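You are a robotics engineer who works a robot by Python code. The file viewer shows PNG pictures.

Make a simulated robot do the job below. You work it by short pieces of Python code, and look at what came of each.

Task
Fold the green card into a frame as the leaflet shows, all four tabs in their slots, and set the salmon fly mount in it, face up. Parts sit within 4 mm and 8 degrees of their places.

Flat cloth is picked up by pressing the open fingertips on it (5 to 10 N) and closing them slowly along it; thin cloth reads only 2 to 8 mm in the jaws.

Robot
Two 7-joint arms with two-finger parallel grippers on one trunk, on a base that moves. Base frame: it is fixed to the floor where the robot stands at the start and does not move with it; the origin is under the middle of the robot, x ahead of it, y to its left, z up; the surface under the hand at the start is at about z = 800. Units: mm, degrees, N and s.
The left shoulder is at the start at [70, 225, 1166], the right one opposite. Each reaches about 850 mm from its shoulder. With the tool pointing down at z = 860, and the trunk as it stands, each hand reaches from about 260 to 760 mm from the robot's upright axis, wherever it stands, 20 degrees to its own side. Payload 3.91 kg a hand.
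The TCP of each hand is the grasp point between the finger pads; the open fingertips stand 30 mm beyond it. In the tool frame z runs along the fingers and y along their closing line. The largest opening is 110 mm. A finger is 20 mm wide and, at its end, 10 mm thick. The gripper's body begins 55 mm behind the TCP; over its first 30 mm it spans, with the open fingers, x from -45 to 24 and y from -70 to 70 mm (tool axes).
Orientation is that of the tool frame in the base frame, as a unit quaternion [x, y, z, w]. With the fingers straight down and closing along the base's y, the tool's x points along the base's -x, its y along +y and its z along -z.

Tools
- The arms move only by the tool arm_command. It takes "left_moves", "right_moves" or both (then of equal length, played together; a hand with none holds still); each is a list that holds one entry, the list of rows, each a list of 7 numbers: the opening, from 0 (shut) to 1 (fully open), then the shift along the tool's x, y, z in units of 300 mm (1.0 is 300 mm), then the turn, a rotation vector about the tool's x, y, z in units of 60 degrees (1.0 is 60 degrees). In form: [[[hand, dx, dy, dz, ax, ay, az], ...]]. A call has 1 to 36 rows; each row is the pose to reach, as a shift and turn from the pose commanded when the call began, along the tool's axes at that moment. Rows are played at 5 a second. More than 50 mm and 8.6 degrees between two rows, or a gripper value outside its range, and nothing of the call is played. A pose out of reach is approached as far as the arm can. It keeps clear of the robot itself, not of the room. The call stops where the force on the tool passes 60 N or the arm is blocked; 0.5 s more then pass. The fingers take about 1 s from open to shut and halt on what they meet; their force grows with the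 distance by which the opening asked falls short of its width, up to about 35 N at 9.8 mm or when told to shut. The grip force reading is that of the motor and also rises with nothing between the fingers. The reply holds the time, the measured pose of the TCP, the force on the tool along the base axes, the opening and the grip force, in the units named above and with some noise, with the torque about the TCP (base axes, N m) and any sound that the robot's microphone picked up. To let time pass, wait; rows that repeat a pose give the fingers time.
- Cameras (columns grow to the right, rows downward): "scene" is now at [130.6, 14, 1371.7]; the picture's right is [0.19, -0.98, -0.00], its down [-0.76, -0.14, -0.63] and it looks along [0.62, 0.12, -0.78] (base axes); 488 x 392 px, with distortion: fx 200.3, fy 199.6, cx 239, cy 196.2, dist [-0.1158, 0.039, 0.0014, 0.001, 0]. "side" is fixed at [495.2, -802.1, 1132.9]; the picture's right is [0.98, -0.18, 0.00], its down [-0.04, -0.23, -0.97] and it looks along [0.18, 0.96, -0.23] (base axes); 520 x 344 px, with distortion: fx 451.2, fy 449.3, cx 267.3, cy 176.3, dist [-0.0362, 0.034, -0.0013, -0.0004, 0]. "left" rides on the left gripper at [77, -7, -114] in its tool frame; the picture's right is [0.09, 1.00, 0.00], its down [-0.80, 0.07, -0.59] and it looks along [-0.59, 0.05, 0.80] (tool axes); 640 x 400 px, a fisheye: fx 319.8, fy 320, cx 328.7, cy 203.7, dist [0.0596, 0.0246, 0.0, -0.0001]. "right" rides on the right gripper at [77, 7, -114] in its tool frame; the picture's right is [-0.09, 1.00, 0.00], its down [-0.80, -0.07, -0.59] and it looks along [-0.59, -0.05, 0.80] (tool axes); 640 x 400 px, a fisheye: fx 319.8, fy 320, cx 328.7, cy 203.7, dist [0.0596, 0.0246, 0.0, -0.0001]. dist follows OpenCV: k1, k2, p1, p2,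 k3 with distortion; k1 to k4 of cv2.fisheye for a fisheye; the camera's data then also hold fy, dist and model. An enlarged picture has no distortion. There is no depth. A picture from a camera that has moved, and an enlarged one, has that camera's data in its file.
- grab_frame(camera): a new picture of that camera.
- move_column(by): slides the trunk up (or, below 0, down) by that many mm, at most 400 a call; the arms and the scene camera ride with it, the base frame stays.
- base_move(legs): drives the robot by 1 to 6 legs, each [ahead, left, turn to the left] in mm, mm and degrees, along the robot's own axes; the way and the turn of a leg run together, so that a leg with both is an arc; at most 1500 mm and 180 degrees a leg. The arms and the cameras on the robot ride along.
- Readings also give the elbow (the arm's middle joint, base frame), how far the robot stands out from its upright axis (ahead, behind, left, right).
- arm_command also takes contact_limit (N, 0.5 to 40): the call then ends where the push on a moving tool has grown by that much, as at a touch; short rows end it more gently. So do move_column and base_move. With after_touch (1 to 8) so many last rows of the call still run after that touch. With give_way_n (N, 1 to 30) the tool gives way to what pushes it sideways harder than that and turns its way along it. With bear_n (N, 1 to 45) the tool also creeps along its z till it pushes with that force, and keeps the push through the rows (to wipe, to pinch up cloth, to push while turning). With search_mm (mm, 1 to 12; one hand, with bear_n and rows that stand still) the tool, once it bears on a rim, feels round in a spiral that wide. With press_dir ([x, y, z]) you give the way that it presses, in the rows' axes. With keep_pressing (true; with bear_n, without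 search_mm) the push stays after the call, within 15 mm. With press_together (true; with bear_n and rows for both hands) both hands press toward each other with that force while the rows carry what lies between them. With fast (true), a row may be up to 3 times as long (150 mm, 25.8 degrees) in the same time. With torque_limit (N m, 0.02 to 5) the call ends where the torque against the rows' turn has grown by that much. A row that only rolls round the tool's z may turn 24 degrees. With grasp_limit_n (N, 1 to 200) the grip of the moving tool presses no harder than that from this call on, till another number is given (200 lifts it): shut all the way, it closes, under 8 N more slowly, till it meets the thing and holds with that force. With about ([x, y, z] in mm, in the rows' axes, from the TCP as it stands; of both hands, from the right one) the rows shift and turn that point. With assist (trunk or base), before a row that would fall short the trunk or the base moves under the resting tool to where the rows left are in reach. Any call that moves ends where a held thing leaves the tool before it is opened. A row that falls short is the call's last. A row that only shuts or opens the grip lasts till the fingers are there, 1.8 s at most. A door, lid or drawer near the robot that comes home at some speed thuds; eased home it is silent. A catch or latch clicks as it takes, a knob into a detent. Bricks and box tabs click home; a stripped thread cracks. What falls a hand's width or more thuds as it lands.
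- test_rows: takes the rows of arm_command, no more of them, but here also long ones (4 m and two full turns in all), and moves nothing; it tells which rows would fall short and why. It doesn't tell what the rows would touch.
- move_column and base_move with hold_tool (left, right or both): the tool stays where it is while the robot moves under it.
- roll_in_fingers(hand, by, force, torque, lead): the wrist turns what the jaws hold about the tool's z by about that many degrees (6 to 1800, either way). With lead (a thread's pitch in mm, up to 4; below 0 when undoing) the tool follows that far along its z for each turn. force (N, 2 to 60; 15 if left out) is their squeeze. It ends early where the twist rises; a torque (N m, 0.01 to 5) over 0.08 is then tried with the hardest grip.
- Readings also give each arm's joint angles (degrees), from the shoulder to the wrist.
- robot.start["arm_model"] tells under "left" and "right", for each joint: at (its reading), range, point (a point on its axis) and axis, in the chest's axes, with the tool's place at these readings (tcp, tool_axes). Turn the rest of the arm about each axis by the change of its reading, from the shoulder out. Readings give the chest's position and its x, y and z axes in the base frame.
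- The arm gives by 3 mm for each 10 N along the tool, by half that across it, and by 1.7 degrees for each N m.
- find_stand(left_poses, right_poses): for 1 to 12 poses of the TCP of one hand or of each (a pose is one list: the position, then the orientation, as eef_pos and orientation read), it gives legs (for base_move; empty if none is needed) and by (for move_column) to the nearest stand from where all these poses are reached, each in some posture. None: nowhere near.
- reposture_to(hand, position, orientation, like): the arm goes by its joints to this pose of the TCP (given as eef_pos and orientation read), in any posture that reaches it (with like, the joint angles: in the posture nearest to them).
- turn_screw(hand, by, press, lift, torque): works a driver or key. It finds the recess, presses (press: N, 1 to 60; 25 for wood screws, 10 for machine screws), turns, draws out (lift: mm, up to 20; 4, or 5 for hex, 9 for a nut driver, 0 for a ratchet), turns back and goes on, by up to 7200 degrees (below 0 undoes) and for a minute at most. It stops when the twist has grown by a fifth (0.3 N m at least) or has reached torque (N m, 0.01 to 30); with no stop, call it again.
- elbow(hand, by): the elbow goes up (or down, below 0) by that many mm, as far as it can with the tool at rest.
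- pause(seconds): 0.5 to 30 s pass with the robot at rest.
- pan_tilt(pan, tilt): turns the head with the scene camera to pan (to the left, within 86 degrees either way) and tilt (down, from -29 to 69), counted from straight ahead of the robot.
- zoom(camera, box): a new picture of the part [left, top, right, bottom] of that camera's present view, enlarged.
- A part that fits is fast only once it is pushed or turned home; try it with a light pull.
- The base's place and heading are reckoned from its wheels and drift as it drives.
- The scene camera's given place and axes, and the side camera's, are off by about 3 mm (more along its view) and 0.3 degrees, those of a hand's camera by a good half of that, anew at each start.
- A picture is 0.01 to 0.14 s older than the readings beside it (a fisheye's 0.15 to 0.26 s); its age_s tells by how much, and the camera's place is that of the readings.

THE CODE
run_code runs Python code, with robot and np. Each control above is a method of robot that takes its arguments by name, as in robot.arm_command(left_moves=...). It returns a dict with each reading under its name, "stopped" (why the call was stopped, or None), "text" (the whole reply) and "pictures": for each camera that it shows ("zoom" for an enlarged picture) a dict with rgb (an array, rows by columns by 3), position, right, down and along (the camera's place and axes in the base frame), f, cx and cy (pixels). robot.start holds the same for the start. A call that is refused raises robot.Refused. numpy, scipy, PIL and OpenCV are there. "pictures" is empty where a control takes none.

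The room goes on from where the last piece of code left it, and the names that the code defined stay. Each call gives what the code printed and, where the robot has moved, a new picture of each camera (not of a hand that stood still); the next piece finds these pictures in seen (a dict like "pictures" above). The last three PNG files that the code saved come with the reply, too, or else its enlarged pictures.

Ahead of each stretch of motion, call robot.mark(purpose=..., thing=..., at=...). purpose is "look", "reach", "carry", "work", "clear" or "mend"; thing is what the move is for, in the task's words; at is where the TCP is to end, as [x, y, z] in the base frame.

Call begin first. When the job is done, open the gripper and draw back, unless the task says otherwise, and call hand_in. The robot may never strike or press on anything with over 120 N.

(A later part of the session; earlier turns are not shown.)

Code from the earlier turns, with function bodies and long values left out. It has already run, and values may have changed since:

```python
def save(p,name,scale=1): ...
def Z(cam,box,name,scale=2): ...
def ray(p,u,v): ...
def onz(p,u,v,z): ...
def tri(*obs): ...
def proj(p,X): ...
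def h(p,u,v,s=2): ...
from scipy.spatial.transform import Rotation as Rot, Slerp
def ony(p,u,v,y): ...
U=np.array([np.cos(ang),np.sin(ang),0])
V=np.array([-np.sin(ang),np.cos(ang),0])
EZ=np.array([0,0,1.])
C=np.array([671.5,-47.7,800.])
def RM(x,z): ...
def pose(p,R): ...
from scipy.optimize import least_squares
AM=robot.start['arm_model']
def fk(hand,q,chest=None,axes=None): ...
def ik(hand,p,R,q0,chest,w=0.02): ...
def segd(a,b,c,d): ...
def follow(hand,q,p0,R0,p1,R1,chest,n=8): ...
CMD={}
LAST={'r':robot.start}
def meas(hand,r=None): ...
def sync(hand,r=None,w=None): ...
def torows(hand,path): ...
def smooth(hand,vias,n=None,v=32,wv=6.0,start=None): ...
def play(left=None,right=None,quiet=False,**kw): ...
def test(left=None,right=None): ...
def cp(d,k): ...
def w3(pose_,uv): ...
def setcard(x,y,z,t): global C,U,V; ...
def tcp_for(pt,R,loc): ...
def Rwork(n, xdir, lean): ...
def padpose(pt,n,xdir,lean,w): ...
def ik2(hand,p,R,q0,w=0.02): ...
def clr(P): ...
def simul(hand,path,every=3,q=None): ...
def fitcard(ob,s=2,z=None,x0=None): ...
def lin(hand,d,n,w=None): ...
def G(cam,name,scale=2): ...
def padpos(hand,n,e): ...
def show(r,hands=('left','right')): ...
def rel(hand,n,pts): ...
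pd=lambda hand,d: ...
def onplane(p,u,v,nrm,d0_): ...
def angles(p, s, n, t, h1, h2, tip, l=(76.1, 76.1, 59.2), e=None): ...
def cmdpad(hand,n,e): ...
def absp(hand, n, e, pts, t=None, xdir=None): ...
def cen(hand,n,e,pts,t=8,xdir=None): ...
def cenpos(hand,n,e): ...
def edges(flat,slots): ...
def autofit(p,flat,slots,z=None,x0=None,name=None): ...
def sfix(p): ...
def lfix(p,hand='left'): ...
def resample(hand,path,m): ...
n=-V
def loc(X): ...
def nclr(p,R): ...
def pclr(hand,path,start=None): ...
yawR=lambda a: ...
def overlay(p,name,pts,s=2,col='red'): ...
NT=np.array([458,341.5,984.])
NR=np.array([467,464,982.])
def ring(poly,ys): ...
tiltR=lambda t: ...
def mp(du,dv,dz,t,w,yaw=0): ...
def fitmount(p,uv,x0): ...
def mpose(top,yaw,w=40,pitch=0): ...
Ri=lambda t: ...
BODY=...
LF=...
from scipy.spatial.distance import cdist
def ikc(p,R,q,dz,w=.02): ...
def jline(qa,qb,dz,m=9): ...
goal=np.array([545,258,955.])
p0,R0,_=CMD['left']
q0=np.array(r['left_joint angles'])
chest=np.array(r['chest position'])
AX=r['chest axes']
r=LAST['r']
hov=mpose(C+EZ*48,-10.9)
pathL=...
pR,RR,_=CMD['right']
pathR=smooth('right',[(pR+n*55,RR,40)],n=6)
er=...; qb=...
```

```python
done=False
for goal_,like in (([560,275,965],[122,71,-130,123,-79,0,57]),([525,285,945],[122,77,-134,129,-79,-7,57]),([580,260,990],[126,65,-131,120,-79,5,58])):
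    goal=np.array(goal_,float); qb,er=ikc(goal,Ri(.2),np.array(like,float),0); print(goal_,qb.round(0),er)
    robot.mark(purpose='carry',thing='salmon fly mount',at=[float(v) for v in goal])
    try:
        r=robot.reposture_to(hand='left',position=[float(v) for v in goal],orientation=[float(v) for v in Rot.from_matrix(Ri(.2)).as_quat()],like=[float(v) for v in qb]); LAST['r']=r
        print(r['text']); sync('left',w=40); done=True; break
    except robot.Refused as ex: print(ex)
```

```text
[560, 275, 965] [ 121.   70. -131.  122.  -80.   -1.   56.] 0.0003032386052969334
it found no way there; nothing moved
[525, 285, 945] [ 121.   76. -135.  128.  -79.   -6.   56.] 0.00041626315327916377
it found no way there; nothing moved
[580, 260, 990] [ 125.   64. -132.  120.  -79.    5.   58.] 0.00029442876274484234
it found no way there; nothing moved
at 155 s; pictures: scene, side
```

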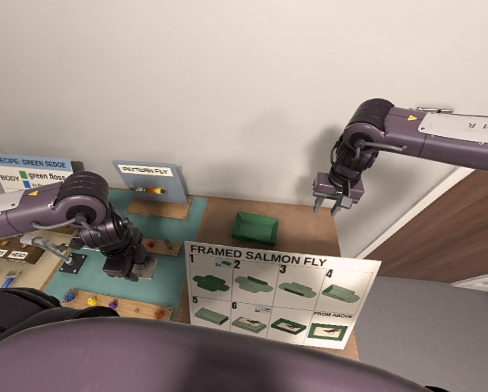

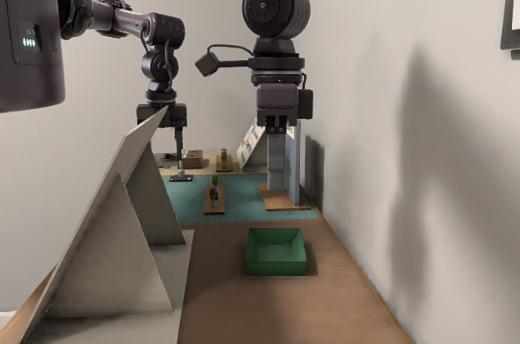

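```python
path=smooth('left',[(np.array([468,282,950.]),R0,40)],n=3); q=simul('left',path,1)
goal=np.array([555,285,960.]); qb,er=ikc(goal,Ri(.2),np.array([118,73,-127,123,-79,0,57.]),0); print(qb.round(0),er); jline(q,qb,0)
robot.mark(purpose='carry',thing='salmon fly mount',at=[float(v) for v in goal])
r=play(left=path); print(r['left_joint angles'])
p0,R0m=meas('left'); q0=np.array(r['left_joint angles']); chest=np.array(r['chest position']); AX=r['chest axes']; offk=p0-fk('left',q0,chest,AX)[0][-1]
qb,er=ikc(goal,Ri(.2),qb,0); print(qb.round(0),er); jline(q0,qb,0)
```

```text
left 0 [451. 280. 953.] err 0.0 [-25.  97.  12. 143. -82.  -9.  64.] j5 [ 463.  259. 1216.] clr 147 cam 229
left 1 [461. 281. 951.] err 0.0 [-28. 100.  13. 141. -79.  -8.  64.] j5 [ 471.  259. 1214.] clr 148 cam 230
left 2 [468. 282. 950.] err 0.0 [-29. 102.  14. 140. -77.  -7.  63.] j5 [ 477.  260. 1213.] clr 149 cam 231
[ 118.   73. -128.  123.  -81.   -3.   54.] 0.0006170337553592573
   [468. 282. 950.] tilt nan arm 149 body 74 needle 47
   [472. 294. 948.] tilt 2 arm 165 body 67 needle 35
   [477. 292. 943.] tilt 5 arm 171 body 60 needle 32
   [483. 280. 937.] tilt 8 arm 167 body 54 needle 39
   [493. 265. 933.] tilt 11 arm 159 body 51 needle 47
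   [504. 251. 932.] tilt 11 arm 150 body 36 needle 49
   [519. 248. 935.] tilt 10 arm 148 body 31 needle 65
   [536. 258. 944.] tilt 6 arm 157 body 44 needle 62
   [555. 285. 960.] tilt nan arm 178 body 58 needle 57
left [466.  281.4 948.3] F(uvz) [-0.4 -0.4  0.1] mean None open 58.3 10.5
right [ 610.6 -237.1 1014.2] F(uvz) [ 1.2 -0.5  0. ] mean None open 39.3 0.1
t 156.5 stopped  []
[-26.7, 105.6, 10.0, 140.3, -73.6, -6.5, 64.3]
[ 118.   73. -128.  123.  -81.   -3.   54.] 3.3807381203129985e-05
   [466. 281. 948.] tilt nan arm 148 body 75 needle 47
   [471. 297. 948.] tilt 2 arm 168 body 67 needle 33
   [476. 298. 943.] tilt 5 arm 176 body 61 needle 27
   [482. 287. 936.] tilt 8 arm 173 body 53 needle 33
   [491. 270. 932.] tilt 11 arm 164 body 51 needle 45
   [503. 255. 931.] tilt 12 arm 155 body 38 needle 46
   [518. 250. 934.] tilt 10 arm 151 body 31 needle 61
   [535. 259. 943.] tilt 6 arm 158 body 43 needle 61
   [555. 285. 960.] tilt nan arm 178 body 58 needle 57
at 157 s; pictures: scene, left, side
```

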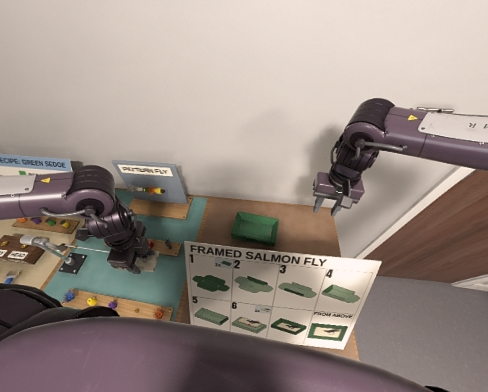

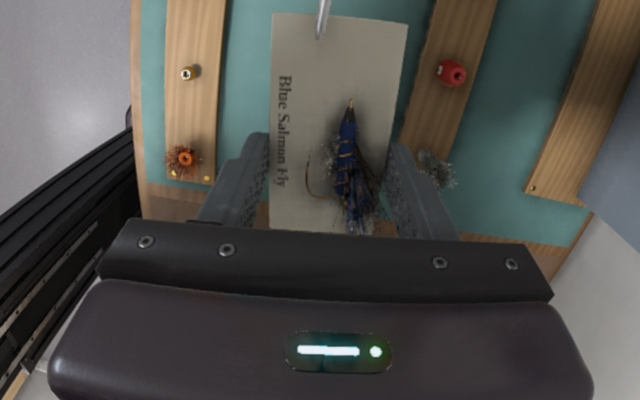

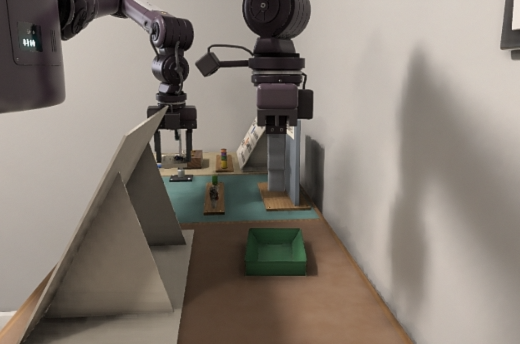

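```python
done=False
for goal_,like in (([560,268,972],[122,70,-130,123,-79,0,57]),([530,275,965],[125,75,-135,129,-79,-7,57]),([580,255,990],[126,65,-131,120,-79,5,58])):
    goal=np.array(goal_,float); qb,er=ikc(goal,Ri(.2),np.array(like,float),0); print(goal_,qb.round(0),er); jline(q0,qb,0)
    robot.mark(purpose='carry',thing='salmon fly mount',at=[float(v) for v in goal])
    try:
        r=robot.reposture_to(hand='left',position=[float(v) for v in goal],orientation=[float(v) for v in Rot.from_matrix(Ri(.2)).as_quat()],like=[float(v) for v in qb]); LAST['r']=r
        print(r['text']); sync('left',w=40); done=True; break
    except robot.Refused as ex: print(ex)
```

```text
[560, 268, 972] [ 122.   68. -130.  123.  -80.    0.   58.] 0.00045817861279190094
   [466. 281. 948.] tilt nan arm 148 body 75 needle 47
   [470. 294. 947.] tilt 2 arm 166 body 68 needle 35
   [475. 288. 942.] tilt 7 arm 170 body 61 needle 33
   [482. 270. 936.] tilt 11 arm 163 body 58 needle 46
   [492. 248. 933.] tilt 14 arm 150 body 46 needle 42
   [504. 230. 934.] tilt 15 arm 138 body 39 needle 47
   [519. 224. 940.] tilt 12 arm 134 body 40 needle 68
   [538. 236. 951.] tilt 7 arm 143 body 48 needle 84
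   [560. 268. 972.] tilt nan arm 169 body 74 needle 77
it found no way there; nothing moved
[530, 275, 965] [ 125.   73. -135.  129.  -81.   -2.   59.] 0.001124068939998034
   [466. 281. 948.] tilt nan arm 148 body 75 needle 47
   [468. 295. 948.] tilt 2 arm 166 body 70 needle 35
   [469. 292. 944.] tilt 5 arm 170 body 66 needle 32
   [473. 277. 939.] tilt 9 arm 164 body 63 needle 41
   [480. 258. 936.] tilt 12 arm 152 body 60 needle 47
   [488. 241. 936.] tilt 12 arm 139 body 50 needle 47
   [500. 236. 940.] tilt 11 arm 133 body 45 needle 58
   [514. 247. 949.] tilt 6 arm 139 body 46 needle 74
   [530. 275. 965.] tilt nan arm 159 body 65 needle 60
it found no way there; nothing moved
[580, 255, 990] [ 125.   63. -131.  120.  -79.    5.   59.] 0.0005525142136490396
   [466. 281. 948.] tilt nan arm 148 body 75 needle 47
   [472. 290. 947.] tilt 4 arm 165 body 66 needle 36
   [478. 279. 941.] tilt 9 arm 167 body 60 needle 40
   [487. 255. 936.] tilt 14 arm 156 body 54 needle 44
   [499. 228. 935.] tilt 17 arm 140 body 44 needle 41
   [513. 206. 939.] tilt 18 arm 128 body 31 needle 60
   [530. 200. 947.] tilt 15 arm 127 body 28 needle 87
   [553. 216. 963.] tilt 9 arm 143 body 58 needle 107
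   [580. 255. 990.] tilt nan arm 177 body 89 needle 100
it found no way there; nothing moved
at 157 s; pictures: scene, side
```

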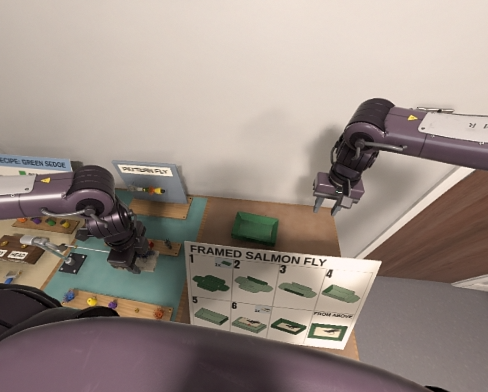

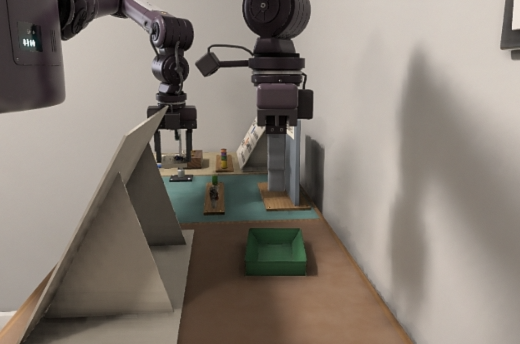

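```python
def bclr(p,R):
    B=np.vstack([BODY,[[24,y,z] for y in np.linspace(-70,70,29) for z in np.arange(-100,-54,5)]]); X=p+B@R.T; dd=NR-NT; tt=np.clip((X-NT)@dd/(dd@dd),0,1)
    return round(float(np.linalg.norm(X-NT-tt[:,None]*dd,axis=1).min())),round(float(cdist(X,LF).min()))
def ike(p,R,q,ze):
    rg=np.array(AM['left']['range'])
    def f(qq):
        P,Rt=fk('left',qq,chest+offk,AX); return np.r_[P[-1]-p,np.degrees(Rot.from_matrix(Rt@R.T).as_rotvec())*3,.3*(P[3][2]-ze),.005*(qq-q)]
    s=least_squares(f,np.clip(q,rg[:,0]+.1,rg[:,1]-.1),bounds=(rg[:,0],rg[:,1])); return s.x,np.linalg.norm(s.fun[:6])
for pA,tA in (([445,291,922],0),([435,291,915],0)):
    pA=np.array(pA,float); RA=tiltR(tA); print(pA,bclr(pA,RA))
    pathA=smooth('left',[(pA,RA,40)],n=4); q=simul('left',pathA,4); z0=fk('left',q,chest+offk,AX)[0][3][2]
    on=[(np.array([520,268,922]),Ri(.1),40),(np.array([595,160,920]),Ri(.6),40),(np.array([636,15,900]),Ri(.93),40),hov]
    pathB=smooth('left',on,v=30,start=pathA[-1]); test(left=pathA+pathB,right=pathR)
    for dz in range(10,130,10):
        q,er=ike(pA,RA,q,z0-dz); print('  ',dz,round(z0-dz),q.round(0),'%.1f'%er)
        if q[0]>88 or er>.5: break
    simul('left',pathB,3,q); print([bclr(p,R) for p,R,w in pathB])
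```

```text
[445. 291. 922.] (26, 83)
left 3 [445. 291. 922.] err 0.0 [ -5. 110. -24. 141. -56.  -8.  54.] j5 [ 453.  297. 1186.] clr 171 cam 253
every row is in reach
   10 1336 [ -2. 108. -26. 141. -59.  -9.  54.] 0.0
   20 1326 [  2. 106. -28. 141. -61.  -9.  53.] 0.0
   30 1316 [  6. 104. -32. 141. -63. -10.  53.] 0.0
   40 1306 [ 12. 102. -36. 140. -65. -10.  52.] 0.0
   50 1296 [ 19. 100. -42. 140. -68. -11.  52.] 0.0
   60 1286 [ 29.  99. -51. 140. -70. -11.  52.] 0.0
   70 1276 [ 41.  98. -62. 140. -72. -12.  51.] 0.0
   80 1266 [ 57.  97. -77. 140. -74. -12.  51.] 0.0
   90 1256 [ 74.  97. -93. 140. -76. -13.  50.] 0.0
   100 1246 [  91.   97. -109.  140.  -78.  -14.   50.] 0.0
left 2 [495. 280. 922.] err 0.0 [  92.   83. -108.  132.  -81.  -13.   56.] j5 [ 508.  272. 1185.] clr 152 cam 234
left 5 [568. 215. 921.] err 0.0 [  91.   61. -106.  118.  -82.   -9.   61.] j5 [ 577.  192. 1185.] clr 130 cam 195
left 8 [611. 118. 917.] err 0.0 [  90.   40. -104.  104.  -82.   -6.   65.] j5 [ 615.   94. 1180.] clr 147 cam 170
left 11 [636.  18. 901.] err 0.0 [  88.   20. -104.   86.  -81.   -4.   64.] j5 [ 636.   -8. 1164.] clr 178 cam 189
left 14 [645. -56. 879.] err 0.0 [  85.    5. -105.   69.  -79.   -2.   62.] j5 [ 643.  -82. 1142.] clr 173 cam 209
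left 15 [645. -61. 877.] err 0.0 [  85.    4. -105.   68.  -79.   -2.   62.] j5 [ 643.  -87. 1140.] clr 171 cam 210
[(28, 77), (32, 61), (42, 40), (57, 34), (79, 22), (112, 32), (148, 19), (177, 39), (206, 70), (234, 103), (264, 116), (293, 126), (321, 137), (343, 145), (357, 148), (361, 149)]
[435. 291. 915.] (26, 91)
left 3 [435. 291. 915.] err 0.0 [ -5. 111. -26. 142. -54. -10.  54.] j5 [ 445.  299. 1179.] clr 172 cam 255
every row is in reach
   10 1339 [ -2. 109. -29. 142. -56. -10.  53.] 0.0
   20 1329 [  2. 107. -31. 142. -58. -11.  53.] 0.0
   30 1319 [  7. 105. -35. 141. -61. -12.  52.] 0.0
   40 1309 [ 13. 103. -40. 141. -63. -12.  52.] 0.0
   50 1299 [ 20. 101. -46. 141. -65. -13.  51.] 0.0
   60 1289 [ 29. 100. -54. 141. -67. -13.  51.] 0.0
   70 1279 [ 41.  99. -65. 141. -70. -14.  50.] 0.0
   80 1269 [ 55.  98. -78. 141. -72. -14.  50.] 0.0
   90 1259 [ 70.  98. -92. 141. -74. -15.  50.] 0.0
   100 1249 [  85.   98. -106.  140.  -76.  -15.   49.] 0.0
   110 1239 [  98.   99. -118.  140.  -78.  -16.   49.] 0.0
left 2 [482. 283. 920.] err 0.0 [  99.   86. -117.  134.  -79.  -13.   55.] j5 [ 495.  280. 1183.] clr 156 cam 239
left 5 [557. 232. 922.] err 0.0 [  98.   64. -114.  121.  -79.   -8.   61.] j5 [ 565.  210. 1185.] clr 133 cam 204
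left 8 [603. 140. 919.] err 0.0 [  95.   43. -111.  108.  -78.   -4.   65.] j5 [ 605.  114. 1183.] clr 138 cam 172
left 11 [631.  44. 906.] err 0.0 [  92.   24. -109.   92.  -77.   -1.   66.] j5 [ 628.   17. 1169.] clr 172 cam 181
left 14 [644. -42. 883.] err 0.0 [  89.    7. -109.   74.  -76.    2.   65.] j5 [ 637.  -69. 1147.] clr 183 cam 206
left 16 [645. -61. 877.] err 0.0 [  88.    3. -110.   69.  -76.    2.   64.] j5 [ 638.  -88. 1140.] clr 179 cam 210
[(27, 86), (30, 71), (38, 49), (50, 33), (65, 29), (93, 20), (127, 30), (159, 23), (187, 49), (214, 79), (242, 107), (270, 118), (298, 128), (325, 138), (345, 146), (357, 148), (361, 149)]
at 157 s; pictures: scene, side
```

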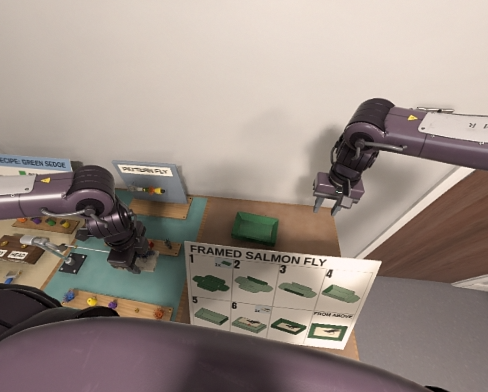

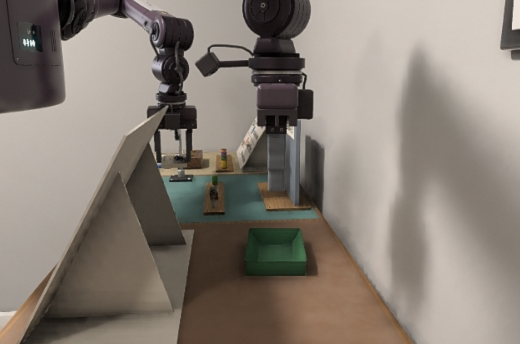

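```python
pA=np.array([446,290,923.]); RA=tiltR(0); pathA=smooth('left',[(pA,RA,40)],n=4); print([bclr(p,R) for p,R,w in pathA])
robot.mark(purpose='mend',thing='salmon fly mount',at=[float(v) for v in pA])
r=play(left=pathA); print(r['left_joint angles'],r['left_elbow'],r['chest position'])
p0,R0m=meas('left'); q0=np.array(r['left_joint angles']); chest=np.array(r['chest position']); AX=r['chest axes']; offk=p0-fk('left',q0,chest,AX)[0][-1]
q=q0.copy(); z0=fk('left',q,chest+offk,AX)[0][3][2]; ok=False
for dz in range(4,160,4):
    q,er=ike(p0,R0m,q,z0-dz)
    if er>.5: break
    if q[0]>92: ok=True; break
print(dz,q.round(0),er,ok)
if ok:
    r=robot.elbow(hand='left',by=-dz); LAST['r']=r; print(r['text'])
```

```text
[(43, 75), (35, 77), (30, 80), (27, 82)]
left [444.4 289.9 922.6] F(uvz) [-0.5  0.  -0.3] mean None open 58.3 10.4
right [ 610.5 -236.8 1014.3] F(uvz) [ 0.2 -0.2  0. ] mean None open 39.3 0.0
t 158.4 stopped  []
[0.3, 106.4, -27.0, 140.6, -60.2, -8.7, 53.6] [303.5, 494.1, 1332.9] [148.5, -2.7, 1254.8]
84 [  93.   97. -111.  139.  -79.  -13.   50.] 7.686857672648952e-05 True
time: 161.6
left_eef_pos: [444.3, 290.2, 922.2]
left_orientation: [0.7, 0.714, -0.002, -0.005]
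left_ft_force: [-0.5, 0.9, -0.8]
left_ft_torque: [0.0, -0.02, 0.02]
left_opening: 58.3
left_finger_force: 10.8
left_joint angles: [37.7, 97.1, -58.9, 139.6, -72.2, -12.0, 51.7]
left_elbow: [281.2, 504.5, 1277.1]
right_eef_pos: [610.5, -236.9, 1014.3]
right_orientation: [0.094, 0.996, 0.0, 0.0]
right_ft_force: [-0.6, 0.5, -0.5]
right_ft_torque: [-0.02, -0.03, 0.02]
right_opening: 39.3
right_finger_force: 0.0
right_joint angles: [112.7, 34.5, -116.5, 99.2, -73.9, 16.2, 155.2]
right_elbow: [396.0, -424.8, 1347.4]
trunk travel left (down, up): [-752.0, 188.0]
robot x, y, heading: [137.5, -3.5, -8.2]
stands out: [546.0, 265.0, 597.0, 456.0]
chest position: [147.6, -2.4, 1256.0]
chest axes: [[0.9898, -0.1427, -0.0032], [0.1427, 0.9898, -0.0009], [0.0034, 0.0005, 1.0]]
head pan, tilt: [10.8, 50.8]
at 162 s; pictures: scene, left, side
```

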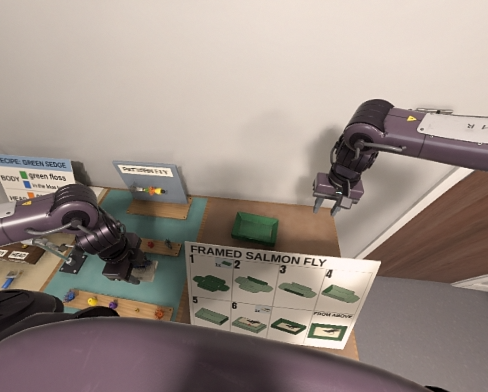

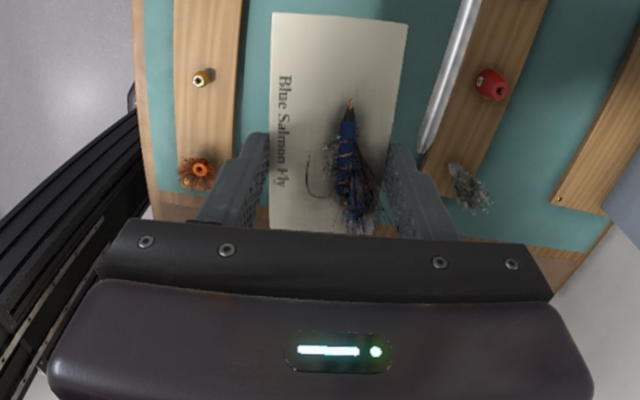

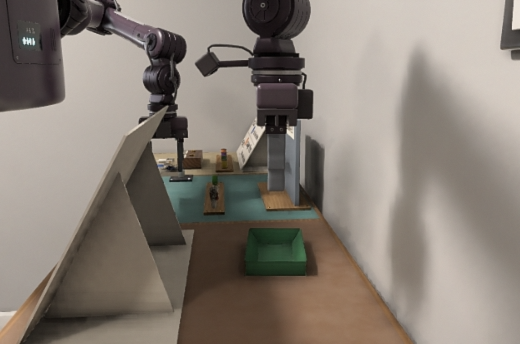

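```python
p0,R0m=meas('left'); q0=np.array(r['left_joint angles']); chest=np.array(r['chest position']); AX=r['chest axes']; offk=p0-fk('left',q0,chest,AX)[0][-1]
hov=mpose(C+EZ*50,-10.9,pitch=-4); sl=Slerp([0,1],Rot.from_matrix([RA,hov[1]])); Ri=lambda t:sl(t).as_matrix()
on=[(np.array([480,280,923]),Ri(.05),40),(np.array([530,258,929]),Ri(.25),40),(np.array([598,155,927]),Ri(.6),40),(np.array([636,15,902]),Ri(.93),40),hov]
pathL=smooth('left',on,v=30); simul('left',pathL,1); print([bclr(p,R) for p,R,w in pathL]); test(left=pathL,right=pathR)
test(left=pathL+smooth('left',[mpose(C+EZ*12,-10.9,pitch=-4)],n=3,start=pathL[-1]),right=pathR)
```

```text
left 0 [451. 289. 923.] err 0.0 [ 38.  96. -58. 139. -73. -12.  52.] j5 [ 463.  298. 1186.] clr 168 cam 250
left 1 [467. 284. 923.] err 0.0 [ 39.  92. -57. 136. -76. -12.  52.] j5 [ 478.  294. 1186.] clr 163 cam 246
left 2 [492. 276. 924.] err 0.0 [ 41.  86. -56. 131. -82. -12.  52.] j5 [ 504.  284. 1187.] clr 157 cam 238
left 3 [524. 262. 929.] err 0.1 [ 65.  79. -76. 126. -84. -10.  52.] j5 [ 535.  268. 1192.] clr 152 cam 231
left 4 [548. 242. 929.] err 0.0 [ 75.  73. -86. 122. -84.  -9.  53.] j5 [ 558.  246. 1193.] clr 146 cam 220
left 5 [569. 213. 928.] err 0.0 [ 80.  65. -90. 117. -84.  -9.  56.] j5 [ 578.  216. 1193.] clr 139 cam 205
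left 6 [586. 181. 928.] err 0.0 [ 82.  58. -92. 113. -84.  -8.  58.] j5 [ 596.  182. 1192.] clr 136 cam 191
left 7 [600. 150. 927.] err 0.0 [ 83.  51. -93. 109. -84.  -8.  59.] j5 [ 609.  149. 1191.] clr 139 cam 181
left 8 [611. 118. 924.] err 0.0 [ 83.  44. -94. 104. -84.  -7.  60.] j5 [ 620.  116. 1188.] clr 148 cam 176
left 9 [621.  86. 918.] err 0.0 [ 83.  38. -94.  99. -84.  -7.  61.] j5 [ 630.   83. 1182.] clr 160 cam 175
left 10 [629.  52. 911.] err 0.0 [ 82.  31. -95.  93. -83.  -7.  61.] j5 [ 638.   49. 1175.] clr 170 cam 180
left 11 [635.  19. 903.] err 0.0 [ 82.  24. -95.  87. -83.  -7.  61.] j5 [ 644.   15. 1167.] clr 179 cam 190
left 12 [640. -13. 895.] err 0.0 [ 82.  18. -96.  80. -82.  -7.  60.] j5 [ 649.  -18. 1159.] clr 174 cam 200
left 13 [643. -38. 886.] err 0.0 [ 81.  13. -97.  75. -81.  -7.  59.] j5 [ 651.  -44. 1151.] clr 168 cam 207
left 14 [645. -54. 881.] err 0.0 [ 81.  10. -97.  71. -80.  -7.  59.] j5 [ 652.  -59. 1146.] clr 163 cam 211
left 15 [645. -59. 879.] err 0.0 [ 80.   8. -97.  70. -80.  -6.  58.] j5 [ 653.  -64. 1144.] clr 162 cam 212
[(29, 78), (33, 64), (42, 47), (54, 32), (76, 26), (109, 39), (144, 20), (173, 42), (200, 72), (227, 100), (256, 113), (285, 124), (313, 135), (335, 143), (348, 148), (353, 150)]
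every row is in reach
every row is in reach
at 162 s; pictures: scene, side
```

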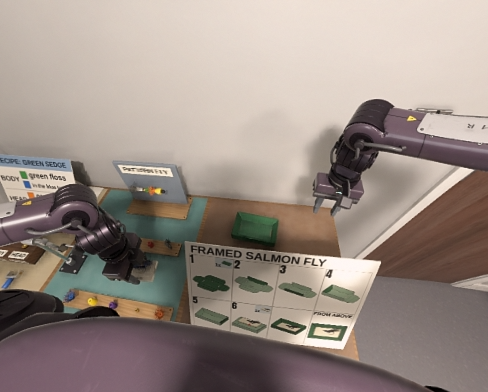

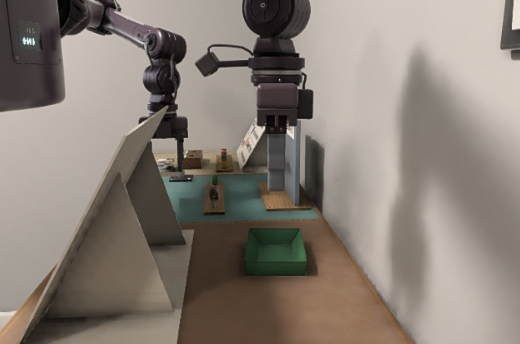

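```python
t_=robot.test_rows(left_moves=torows('left',pathL+smooth('left',[mpose(C+EZ*12,-10.9,pitch=-4)],n=3,start=pathL[-1])))['text']; print(t_)
robot.mark(purpose='carry',thing='salmon fly mount',at=[float(v) for v in mpose(C+EZ*14,-10.9,pitch=-4)[0]])
r=play(left=pathL) if 'every row' in t_ else play(left=pathL,right=pathR)
print([l for l in r['text'].split('\n') if 'reach' in l or 'joint angles' in l])
p_,R_=meas('left'); print(p_-pathL[-1][0],np.degrees(Rot.from_matrix(R_@pathL[-1][1].T).as_rotvec()))
pz=Z('left',[200,0,460,240],'l.png',2); ps=Z('side',[225,200,330,280],'s.png',2); pr=Z('right',[420,0,600,150],'r.png',2)
```

```text
every row is in reach
left [644.2 -58.  880.1] F(uvz) [-0.4 -0.4  0.2] mean None open 58.3 11.1
right [ 610.5 -239.2 1014.8] F(uvz) [-0.1 -0.4  0.2] mean None open 39.3 0.0
t 165.9 stopped  []
['left_joint angles: [88.5, 7.0, -110.7, 73.8, -71.6, 3.7, 64.7]', 'right_joint angles: [112.6, 34.7, -116.6, 99.6, -73.6, 15.8, 155.5]']
[-1.2  0.8  0.6] [ 0.4  0.3 -0.2]
at 166 s; pictures: scene, left, side, l.png, s.png, r.png
```

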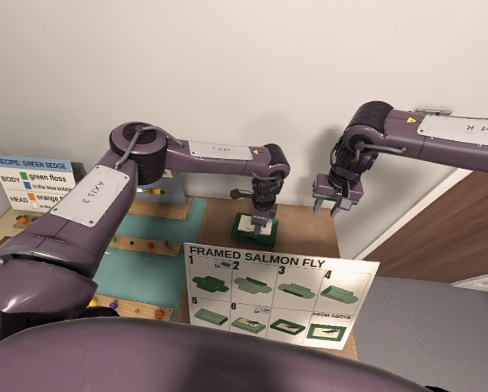

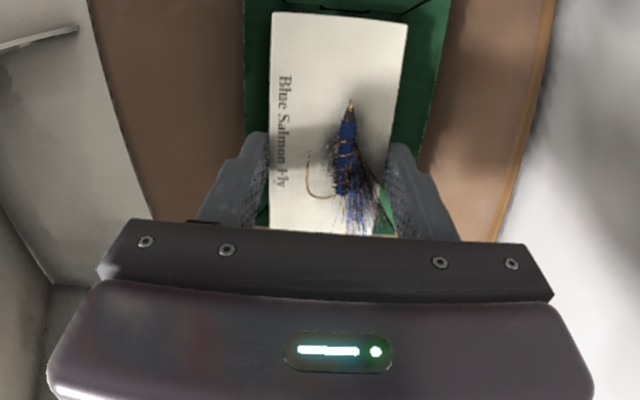

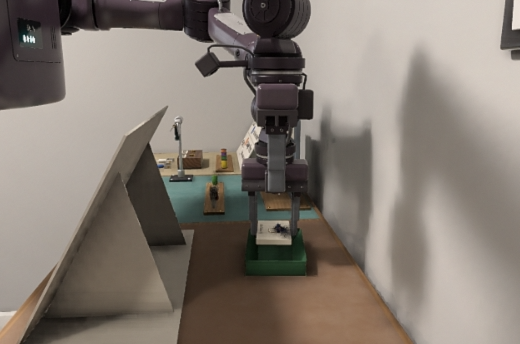

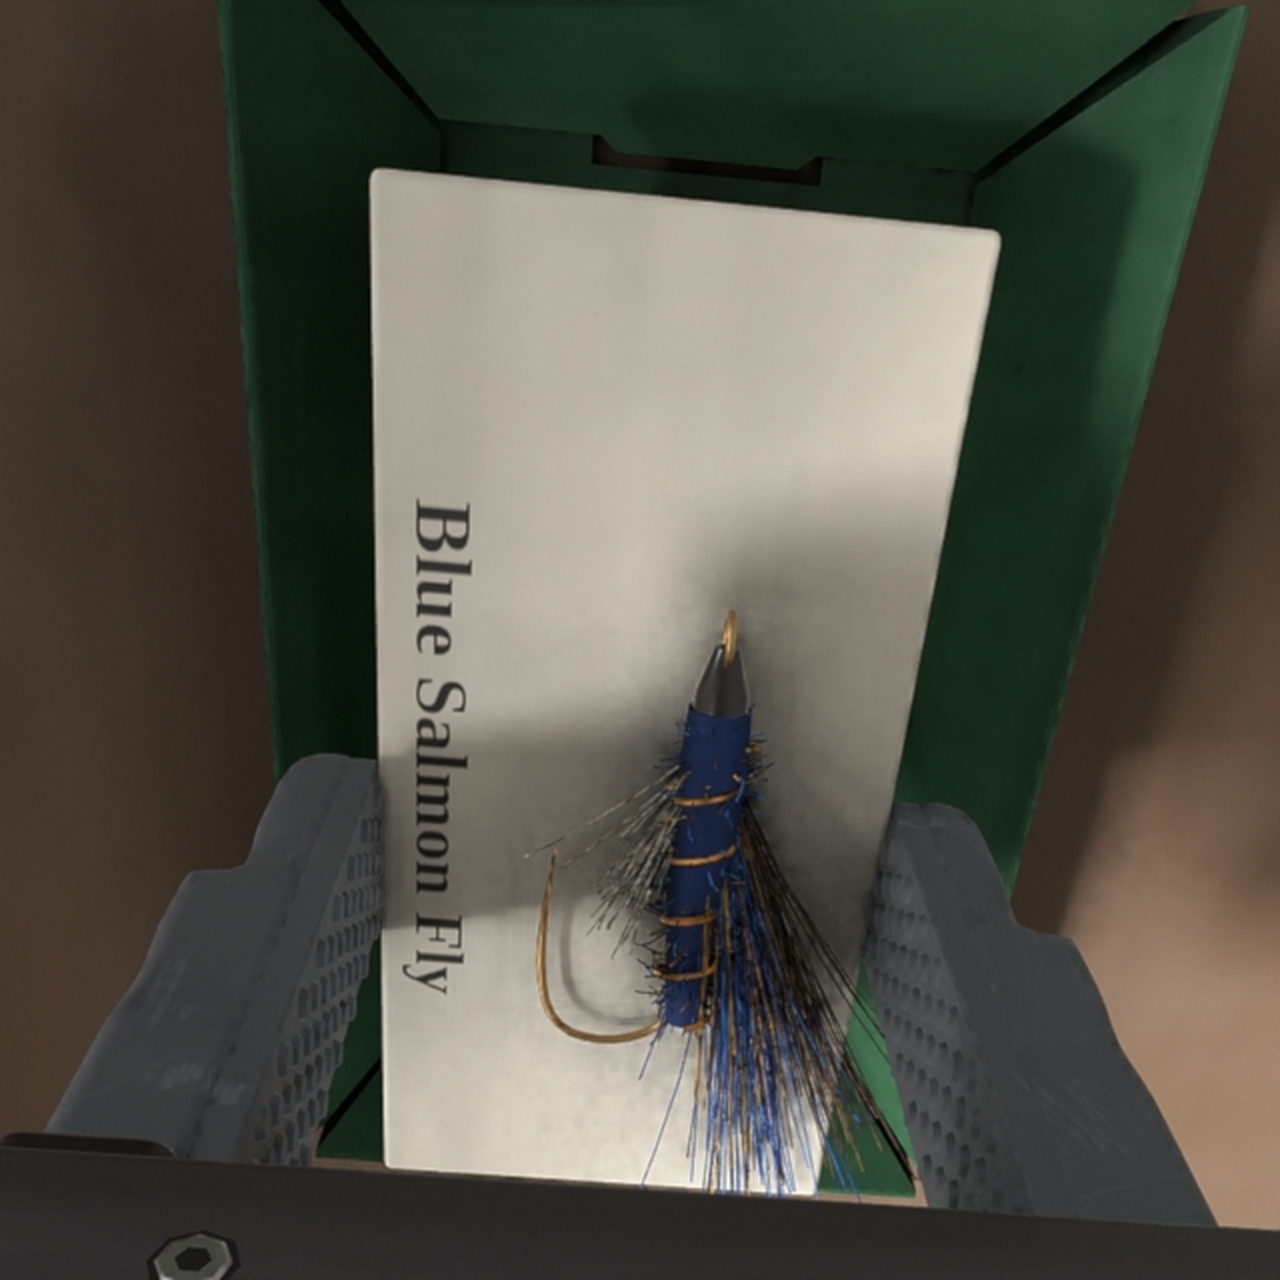

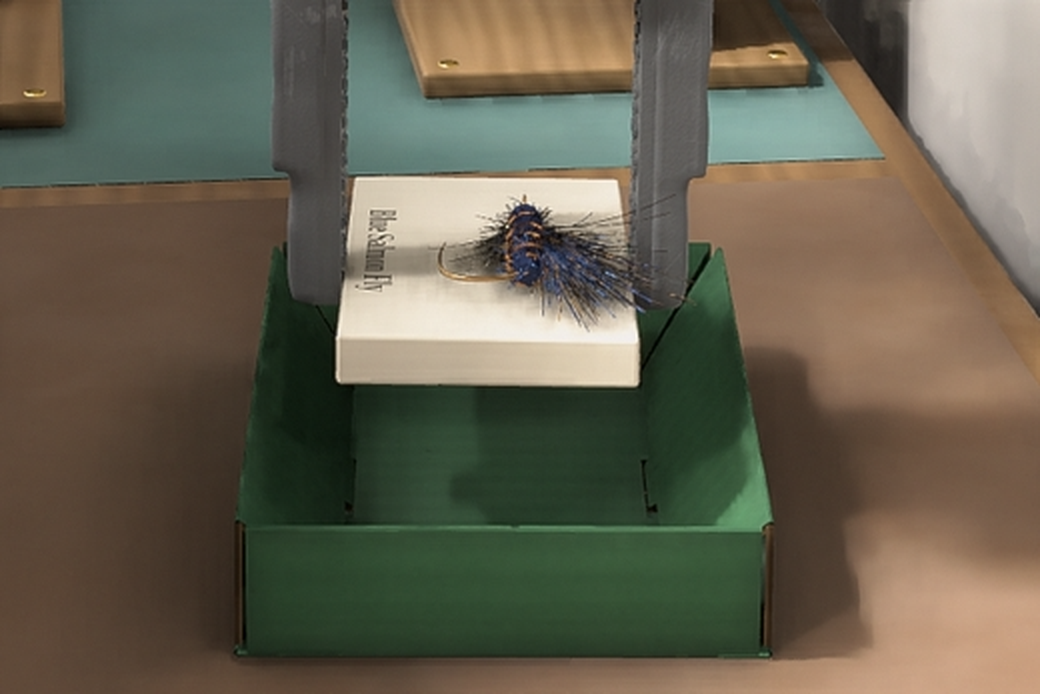

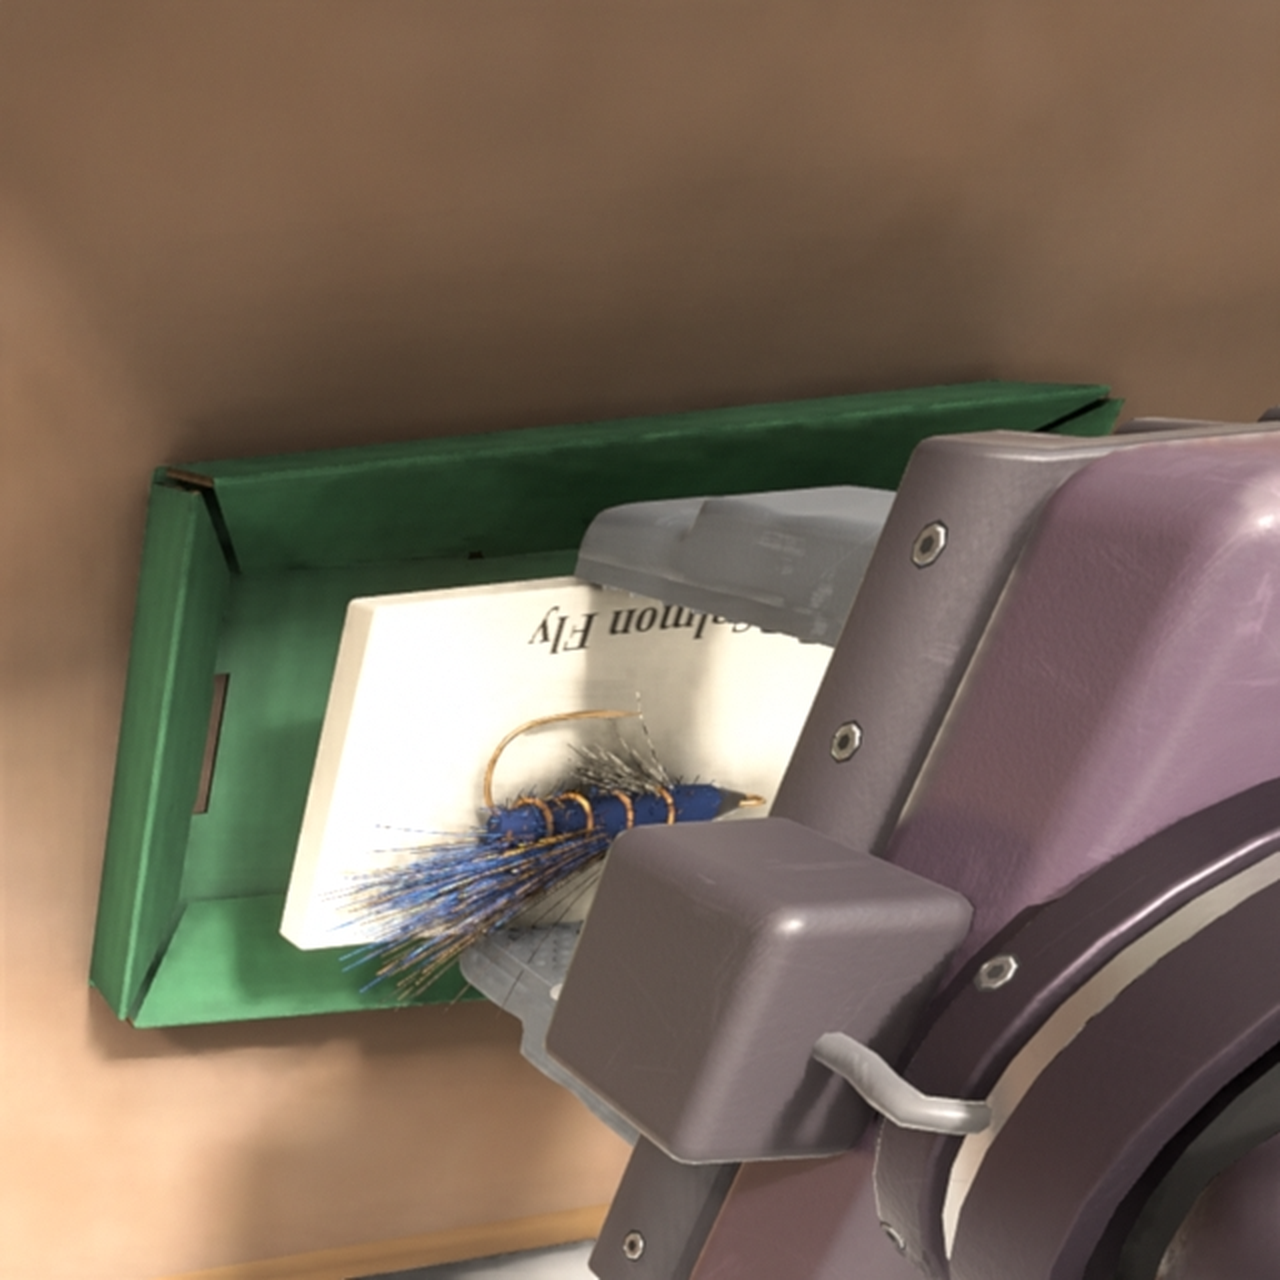

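```python
def W4(x,P): return x[:3]+Rot.from_euler('z',x[3],degrees=True).apply(np.array(P,float))
def fitframe(p,pts,lines=(),x0=None):
    ob=np.array([h(p,*a)[1:] for a,_ in pts]); P=[b for _,b in pts]
    def f(x):
        res=list((proj(p,W4(x,P))-ob).ravel())
        for a,A,B in lines:
            q=np.array(h(p,*a)[1:]); u,v=proj(p,W4(x,[A,B])); t=(v-u)/np.linalg.norm(v-u); res.append(t[0]*(q-u)[1]-t[1]*(q-u)[0])
        return np.array(res)
    s=least_squares(f,np.r_[C,-10.9] if x0 is None else x0); print('frame',s.x.round(2).tolist(),'res',s.fun.round(1)); return s.x
pzf=lfix(pz,'left')
NL=([-52.4,-76,25.3],[-52.4,76,25.3]); FL=([52.4,-76,25.3],[52.4,76,25.3])
xf=fitframe(pzf,[((592,163),(-13.7,57.8,0)),((820,186),(13.7,57.8,0)),((1247,6),(52.4,76.1,25.3)),((316,1156),(-49.2,-79,26)),((915,1196),(49.2,-79,26))],[((219,0),*NL),((274,780),*NL),((1012,900),*FL)])
xm=fitmount(pzf,[(370,167),(1002,231),(817,1193),(385,1166)],np.r_[C+EZ*50,-4,0,-10.9])
def relpose(xf,xm):
    Rf=Rot.from_euler('z',xf[3],degrees=True); d=Rf.inv().apply(xm[:3]-xf[:3]); a=(Rf.inv()*Rot.from_rotvec(np.radians(xm[3:]))).as_euler('xyz',degrees=True); print('mount top in frame',d,'angles',a); return d,a
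relpose(xf,xm)
# cross-check: side + right cameras, right-hand end of the mount against the right wall's ridge
psf=sfix(ps); prf=lfix(pr,'right'); Rf=Rot.from_euler('z',-10.9,degrees=True)
T=[tri(h(psf,*a),h(prf,*b)) for a,b in (((336,337),(371,601)),((639,339),(300,949)),((246,527),(196,491)),((761,529),(124,1019)))]
for X,res in T: print(Rf.inv().apply(X-C),res)
print('end of mount vs ridge',Rf.inv().apply((T[0][0]+T[1][0]-T[2][0]-T[3][0])/2)+[0,-78.4,26])
```

```text
frame [649.21, -47.01, 799.39, -10.65] res [ 1.7  0.2 -1.5 -0.6  2.2  2.2  1.4 -2.   0.6 -1.6  3.1  1.  -0.3]
mount [645.85, -46.82, 851.67, -2.81, 1.07, -10.85] res [ 0.1  0.1  0.1 -0.2 -0.4  0.   0.2  0.1]
mount top in frame [-3.3 -0.4 52.3] angles [-2.9  0.8 -0.2]
[-33.7 -59.   56.8] [0.0, 0.0]
[ 25.1 -58.2  56.4] [0.4, 0.4]
[-49.7 -80.2  26.8] [0.6, 0.6]
[ 48.3 -79.5  26.8] [1.0, 1.0]
end of mount vs ridge [ -3.6 -57.2  55.8]
at 166 s; pictures: none, as the robot has not moved
```

```python
p,R,w=CMD['left']; dxy=U*3.4+V*.7
path=smooth('left',[(p+dxy*.9-EZ*16,R,w),(p+dxy-EZ*35.5,R,w)],n=7)
robot.mark(purpose='carry',thing='salmon fly mount',at=[float(v) for v in path[-1][0]])
r=play(left=path,contact_limit=2)
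p_,R_=meas('left'); print(p_-path[-1][0])
pz=Z('left',[190,0,480,240],'l.png',2); ps=Z('side',[233,215,320,280],'s.png',2); pr=Z('right',[420,0,600,150],'r.png',2)
```

```text
left [648.  -58.2 847.3] F(uvz) [ 0.3  0.4 -0.3] mean None open 58.3 10.0
right [ 610.9 -239.1 1014.6] F(uvz) [0.1 0.4 0.4] mean None open 39.3 0.1
t 168.1 stopped stopped in row 7 (left hand): the force on the tool changed by as much as was asked; the c []
[-0.8  0.6  3.3]
at 168 s; pictures: scene, left, side, l.png, s.png, r.png
```

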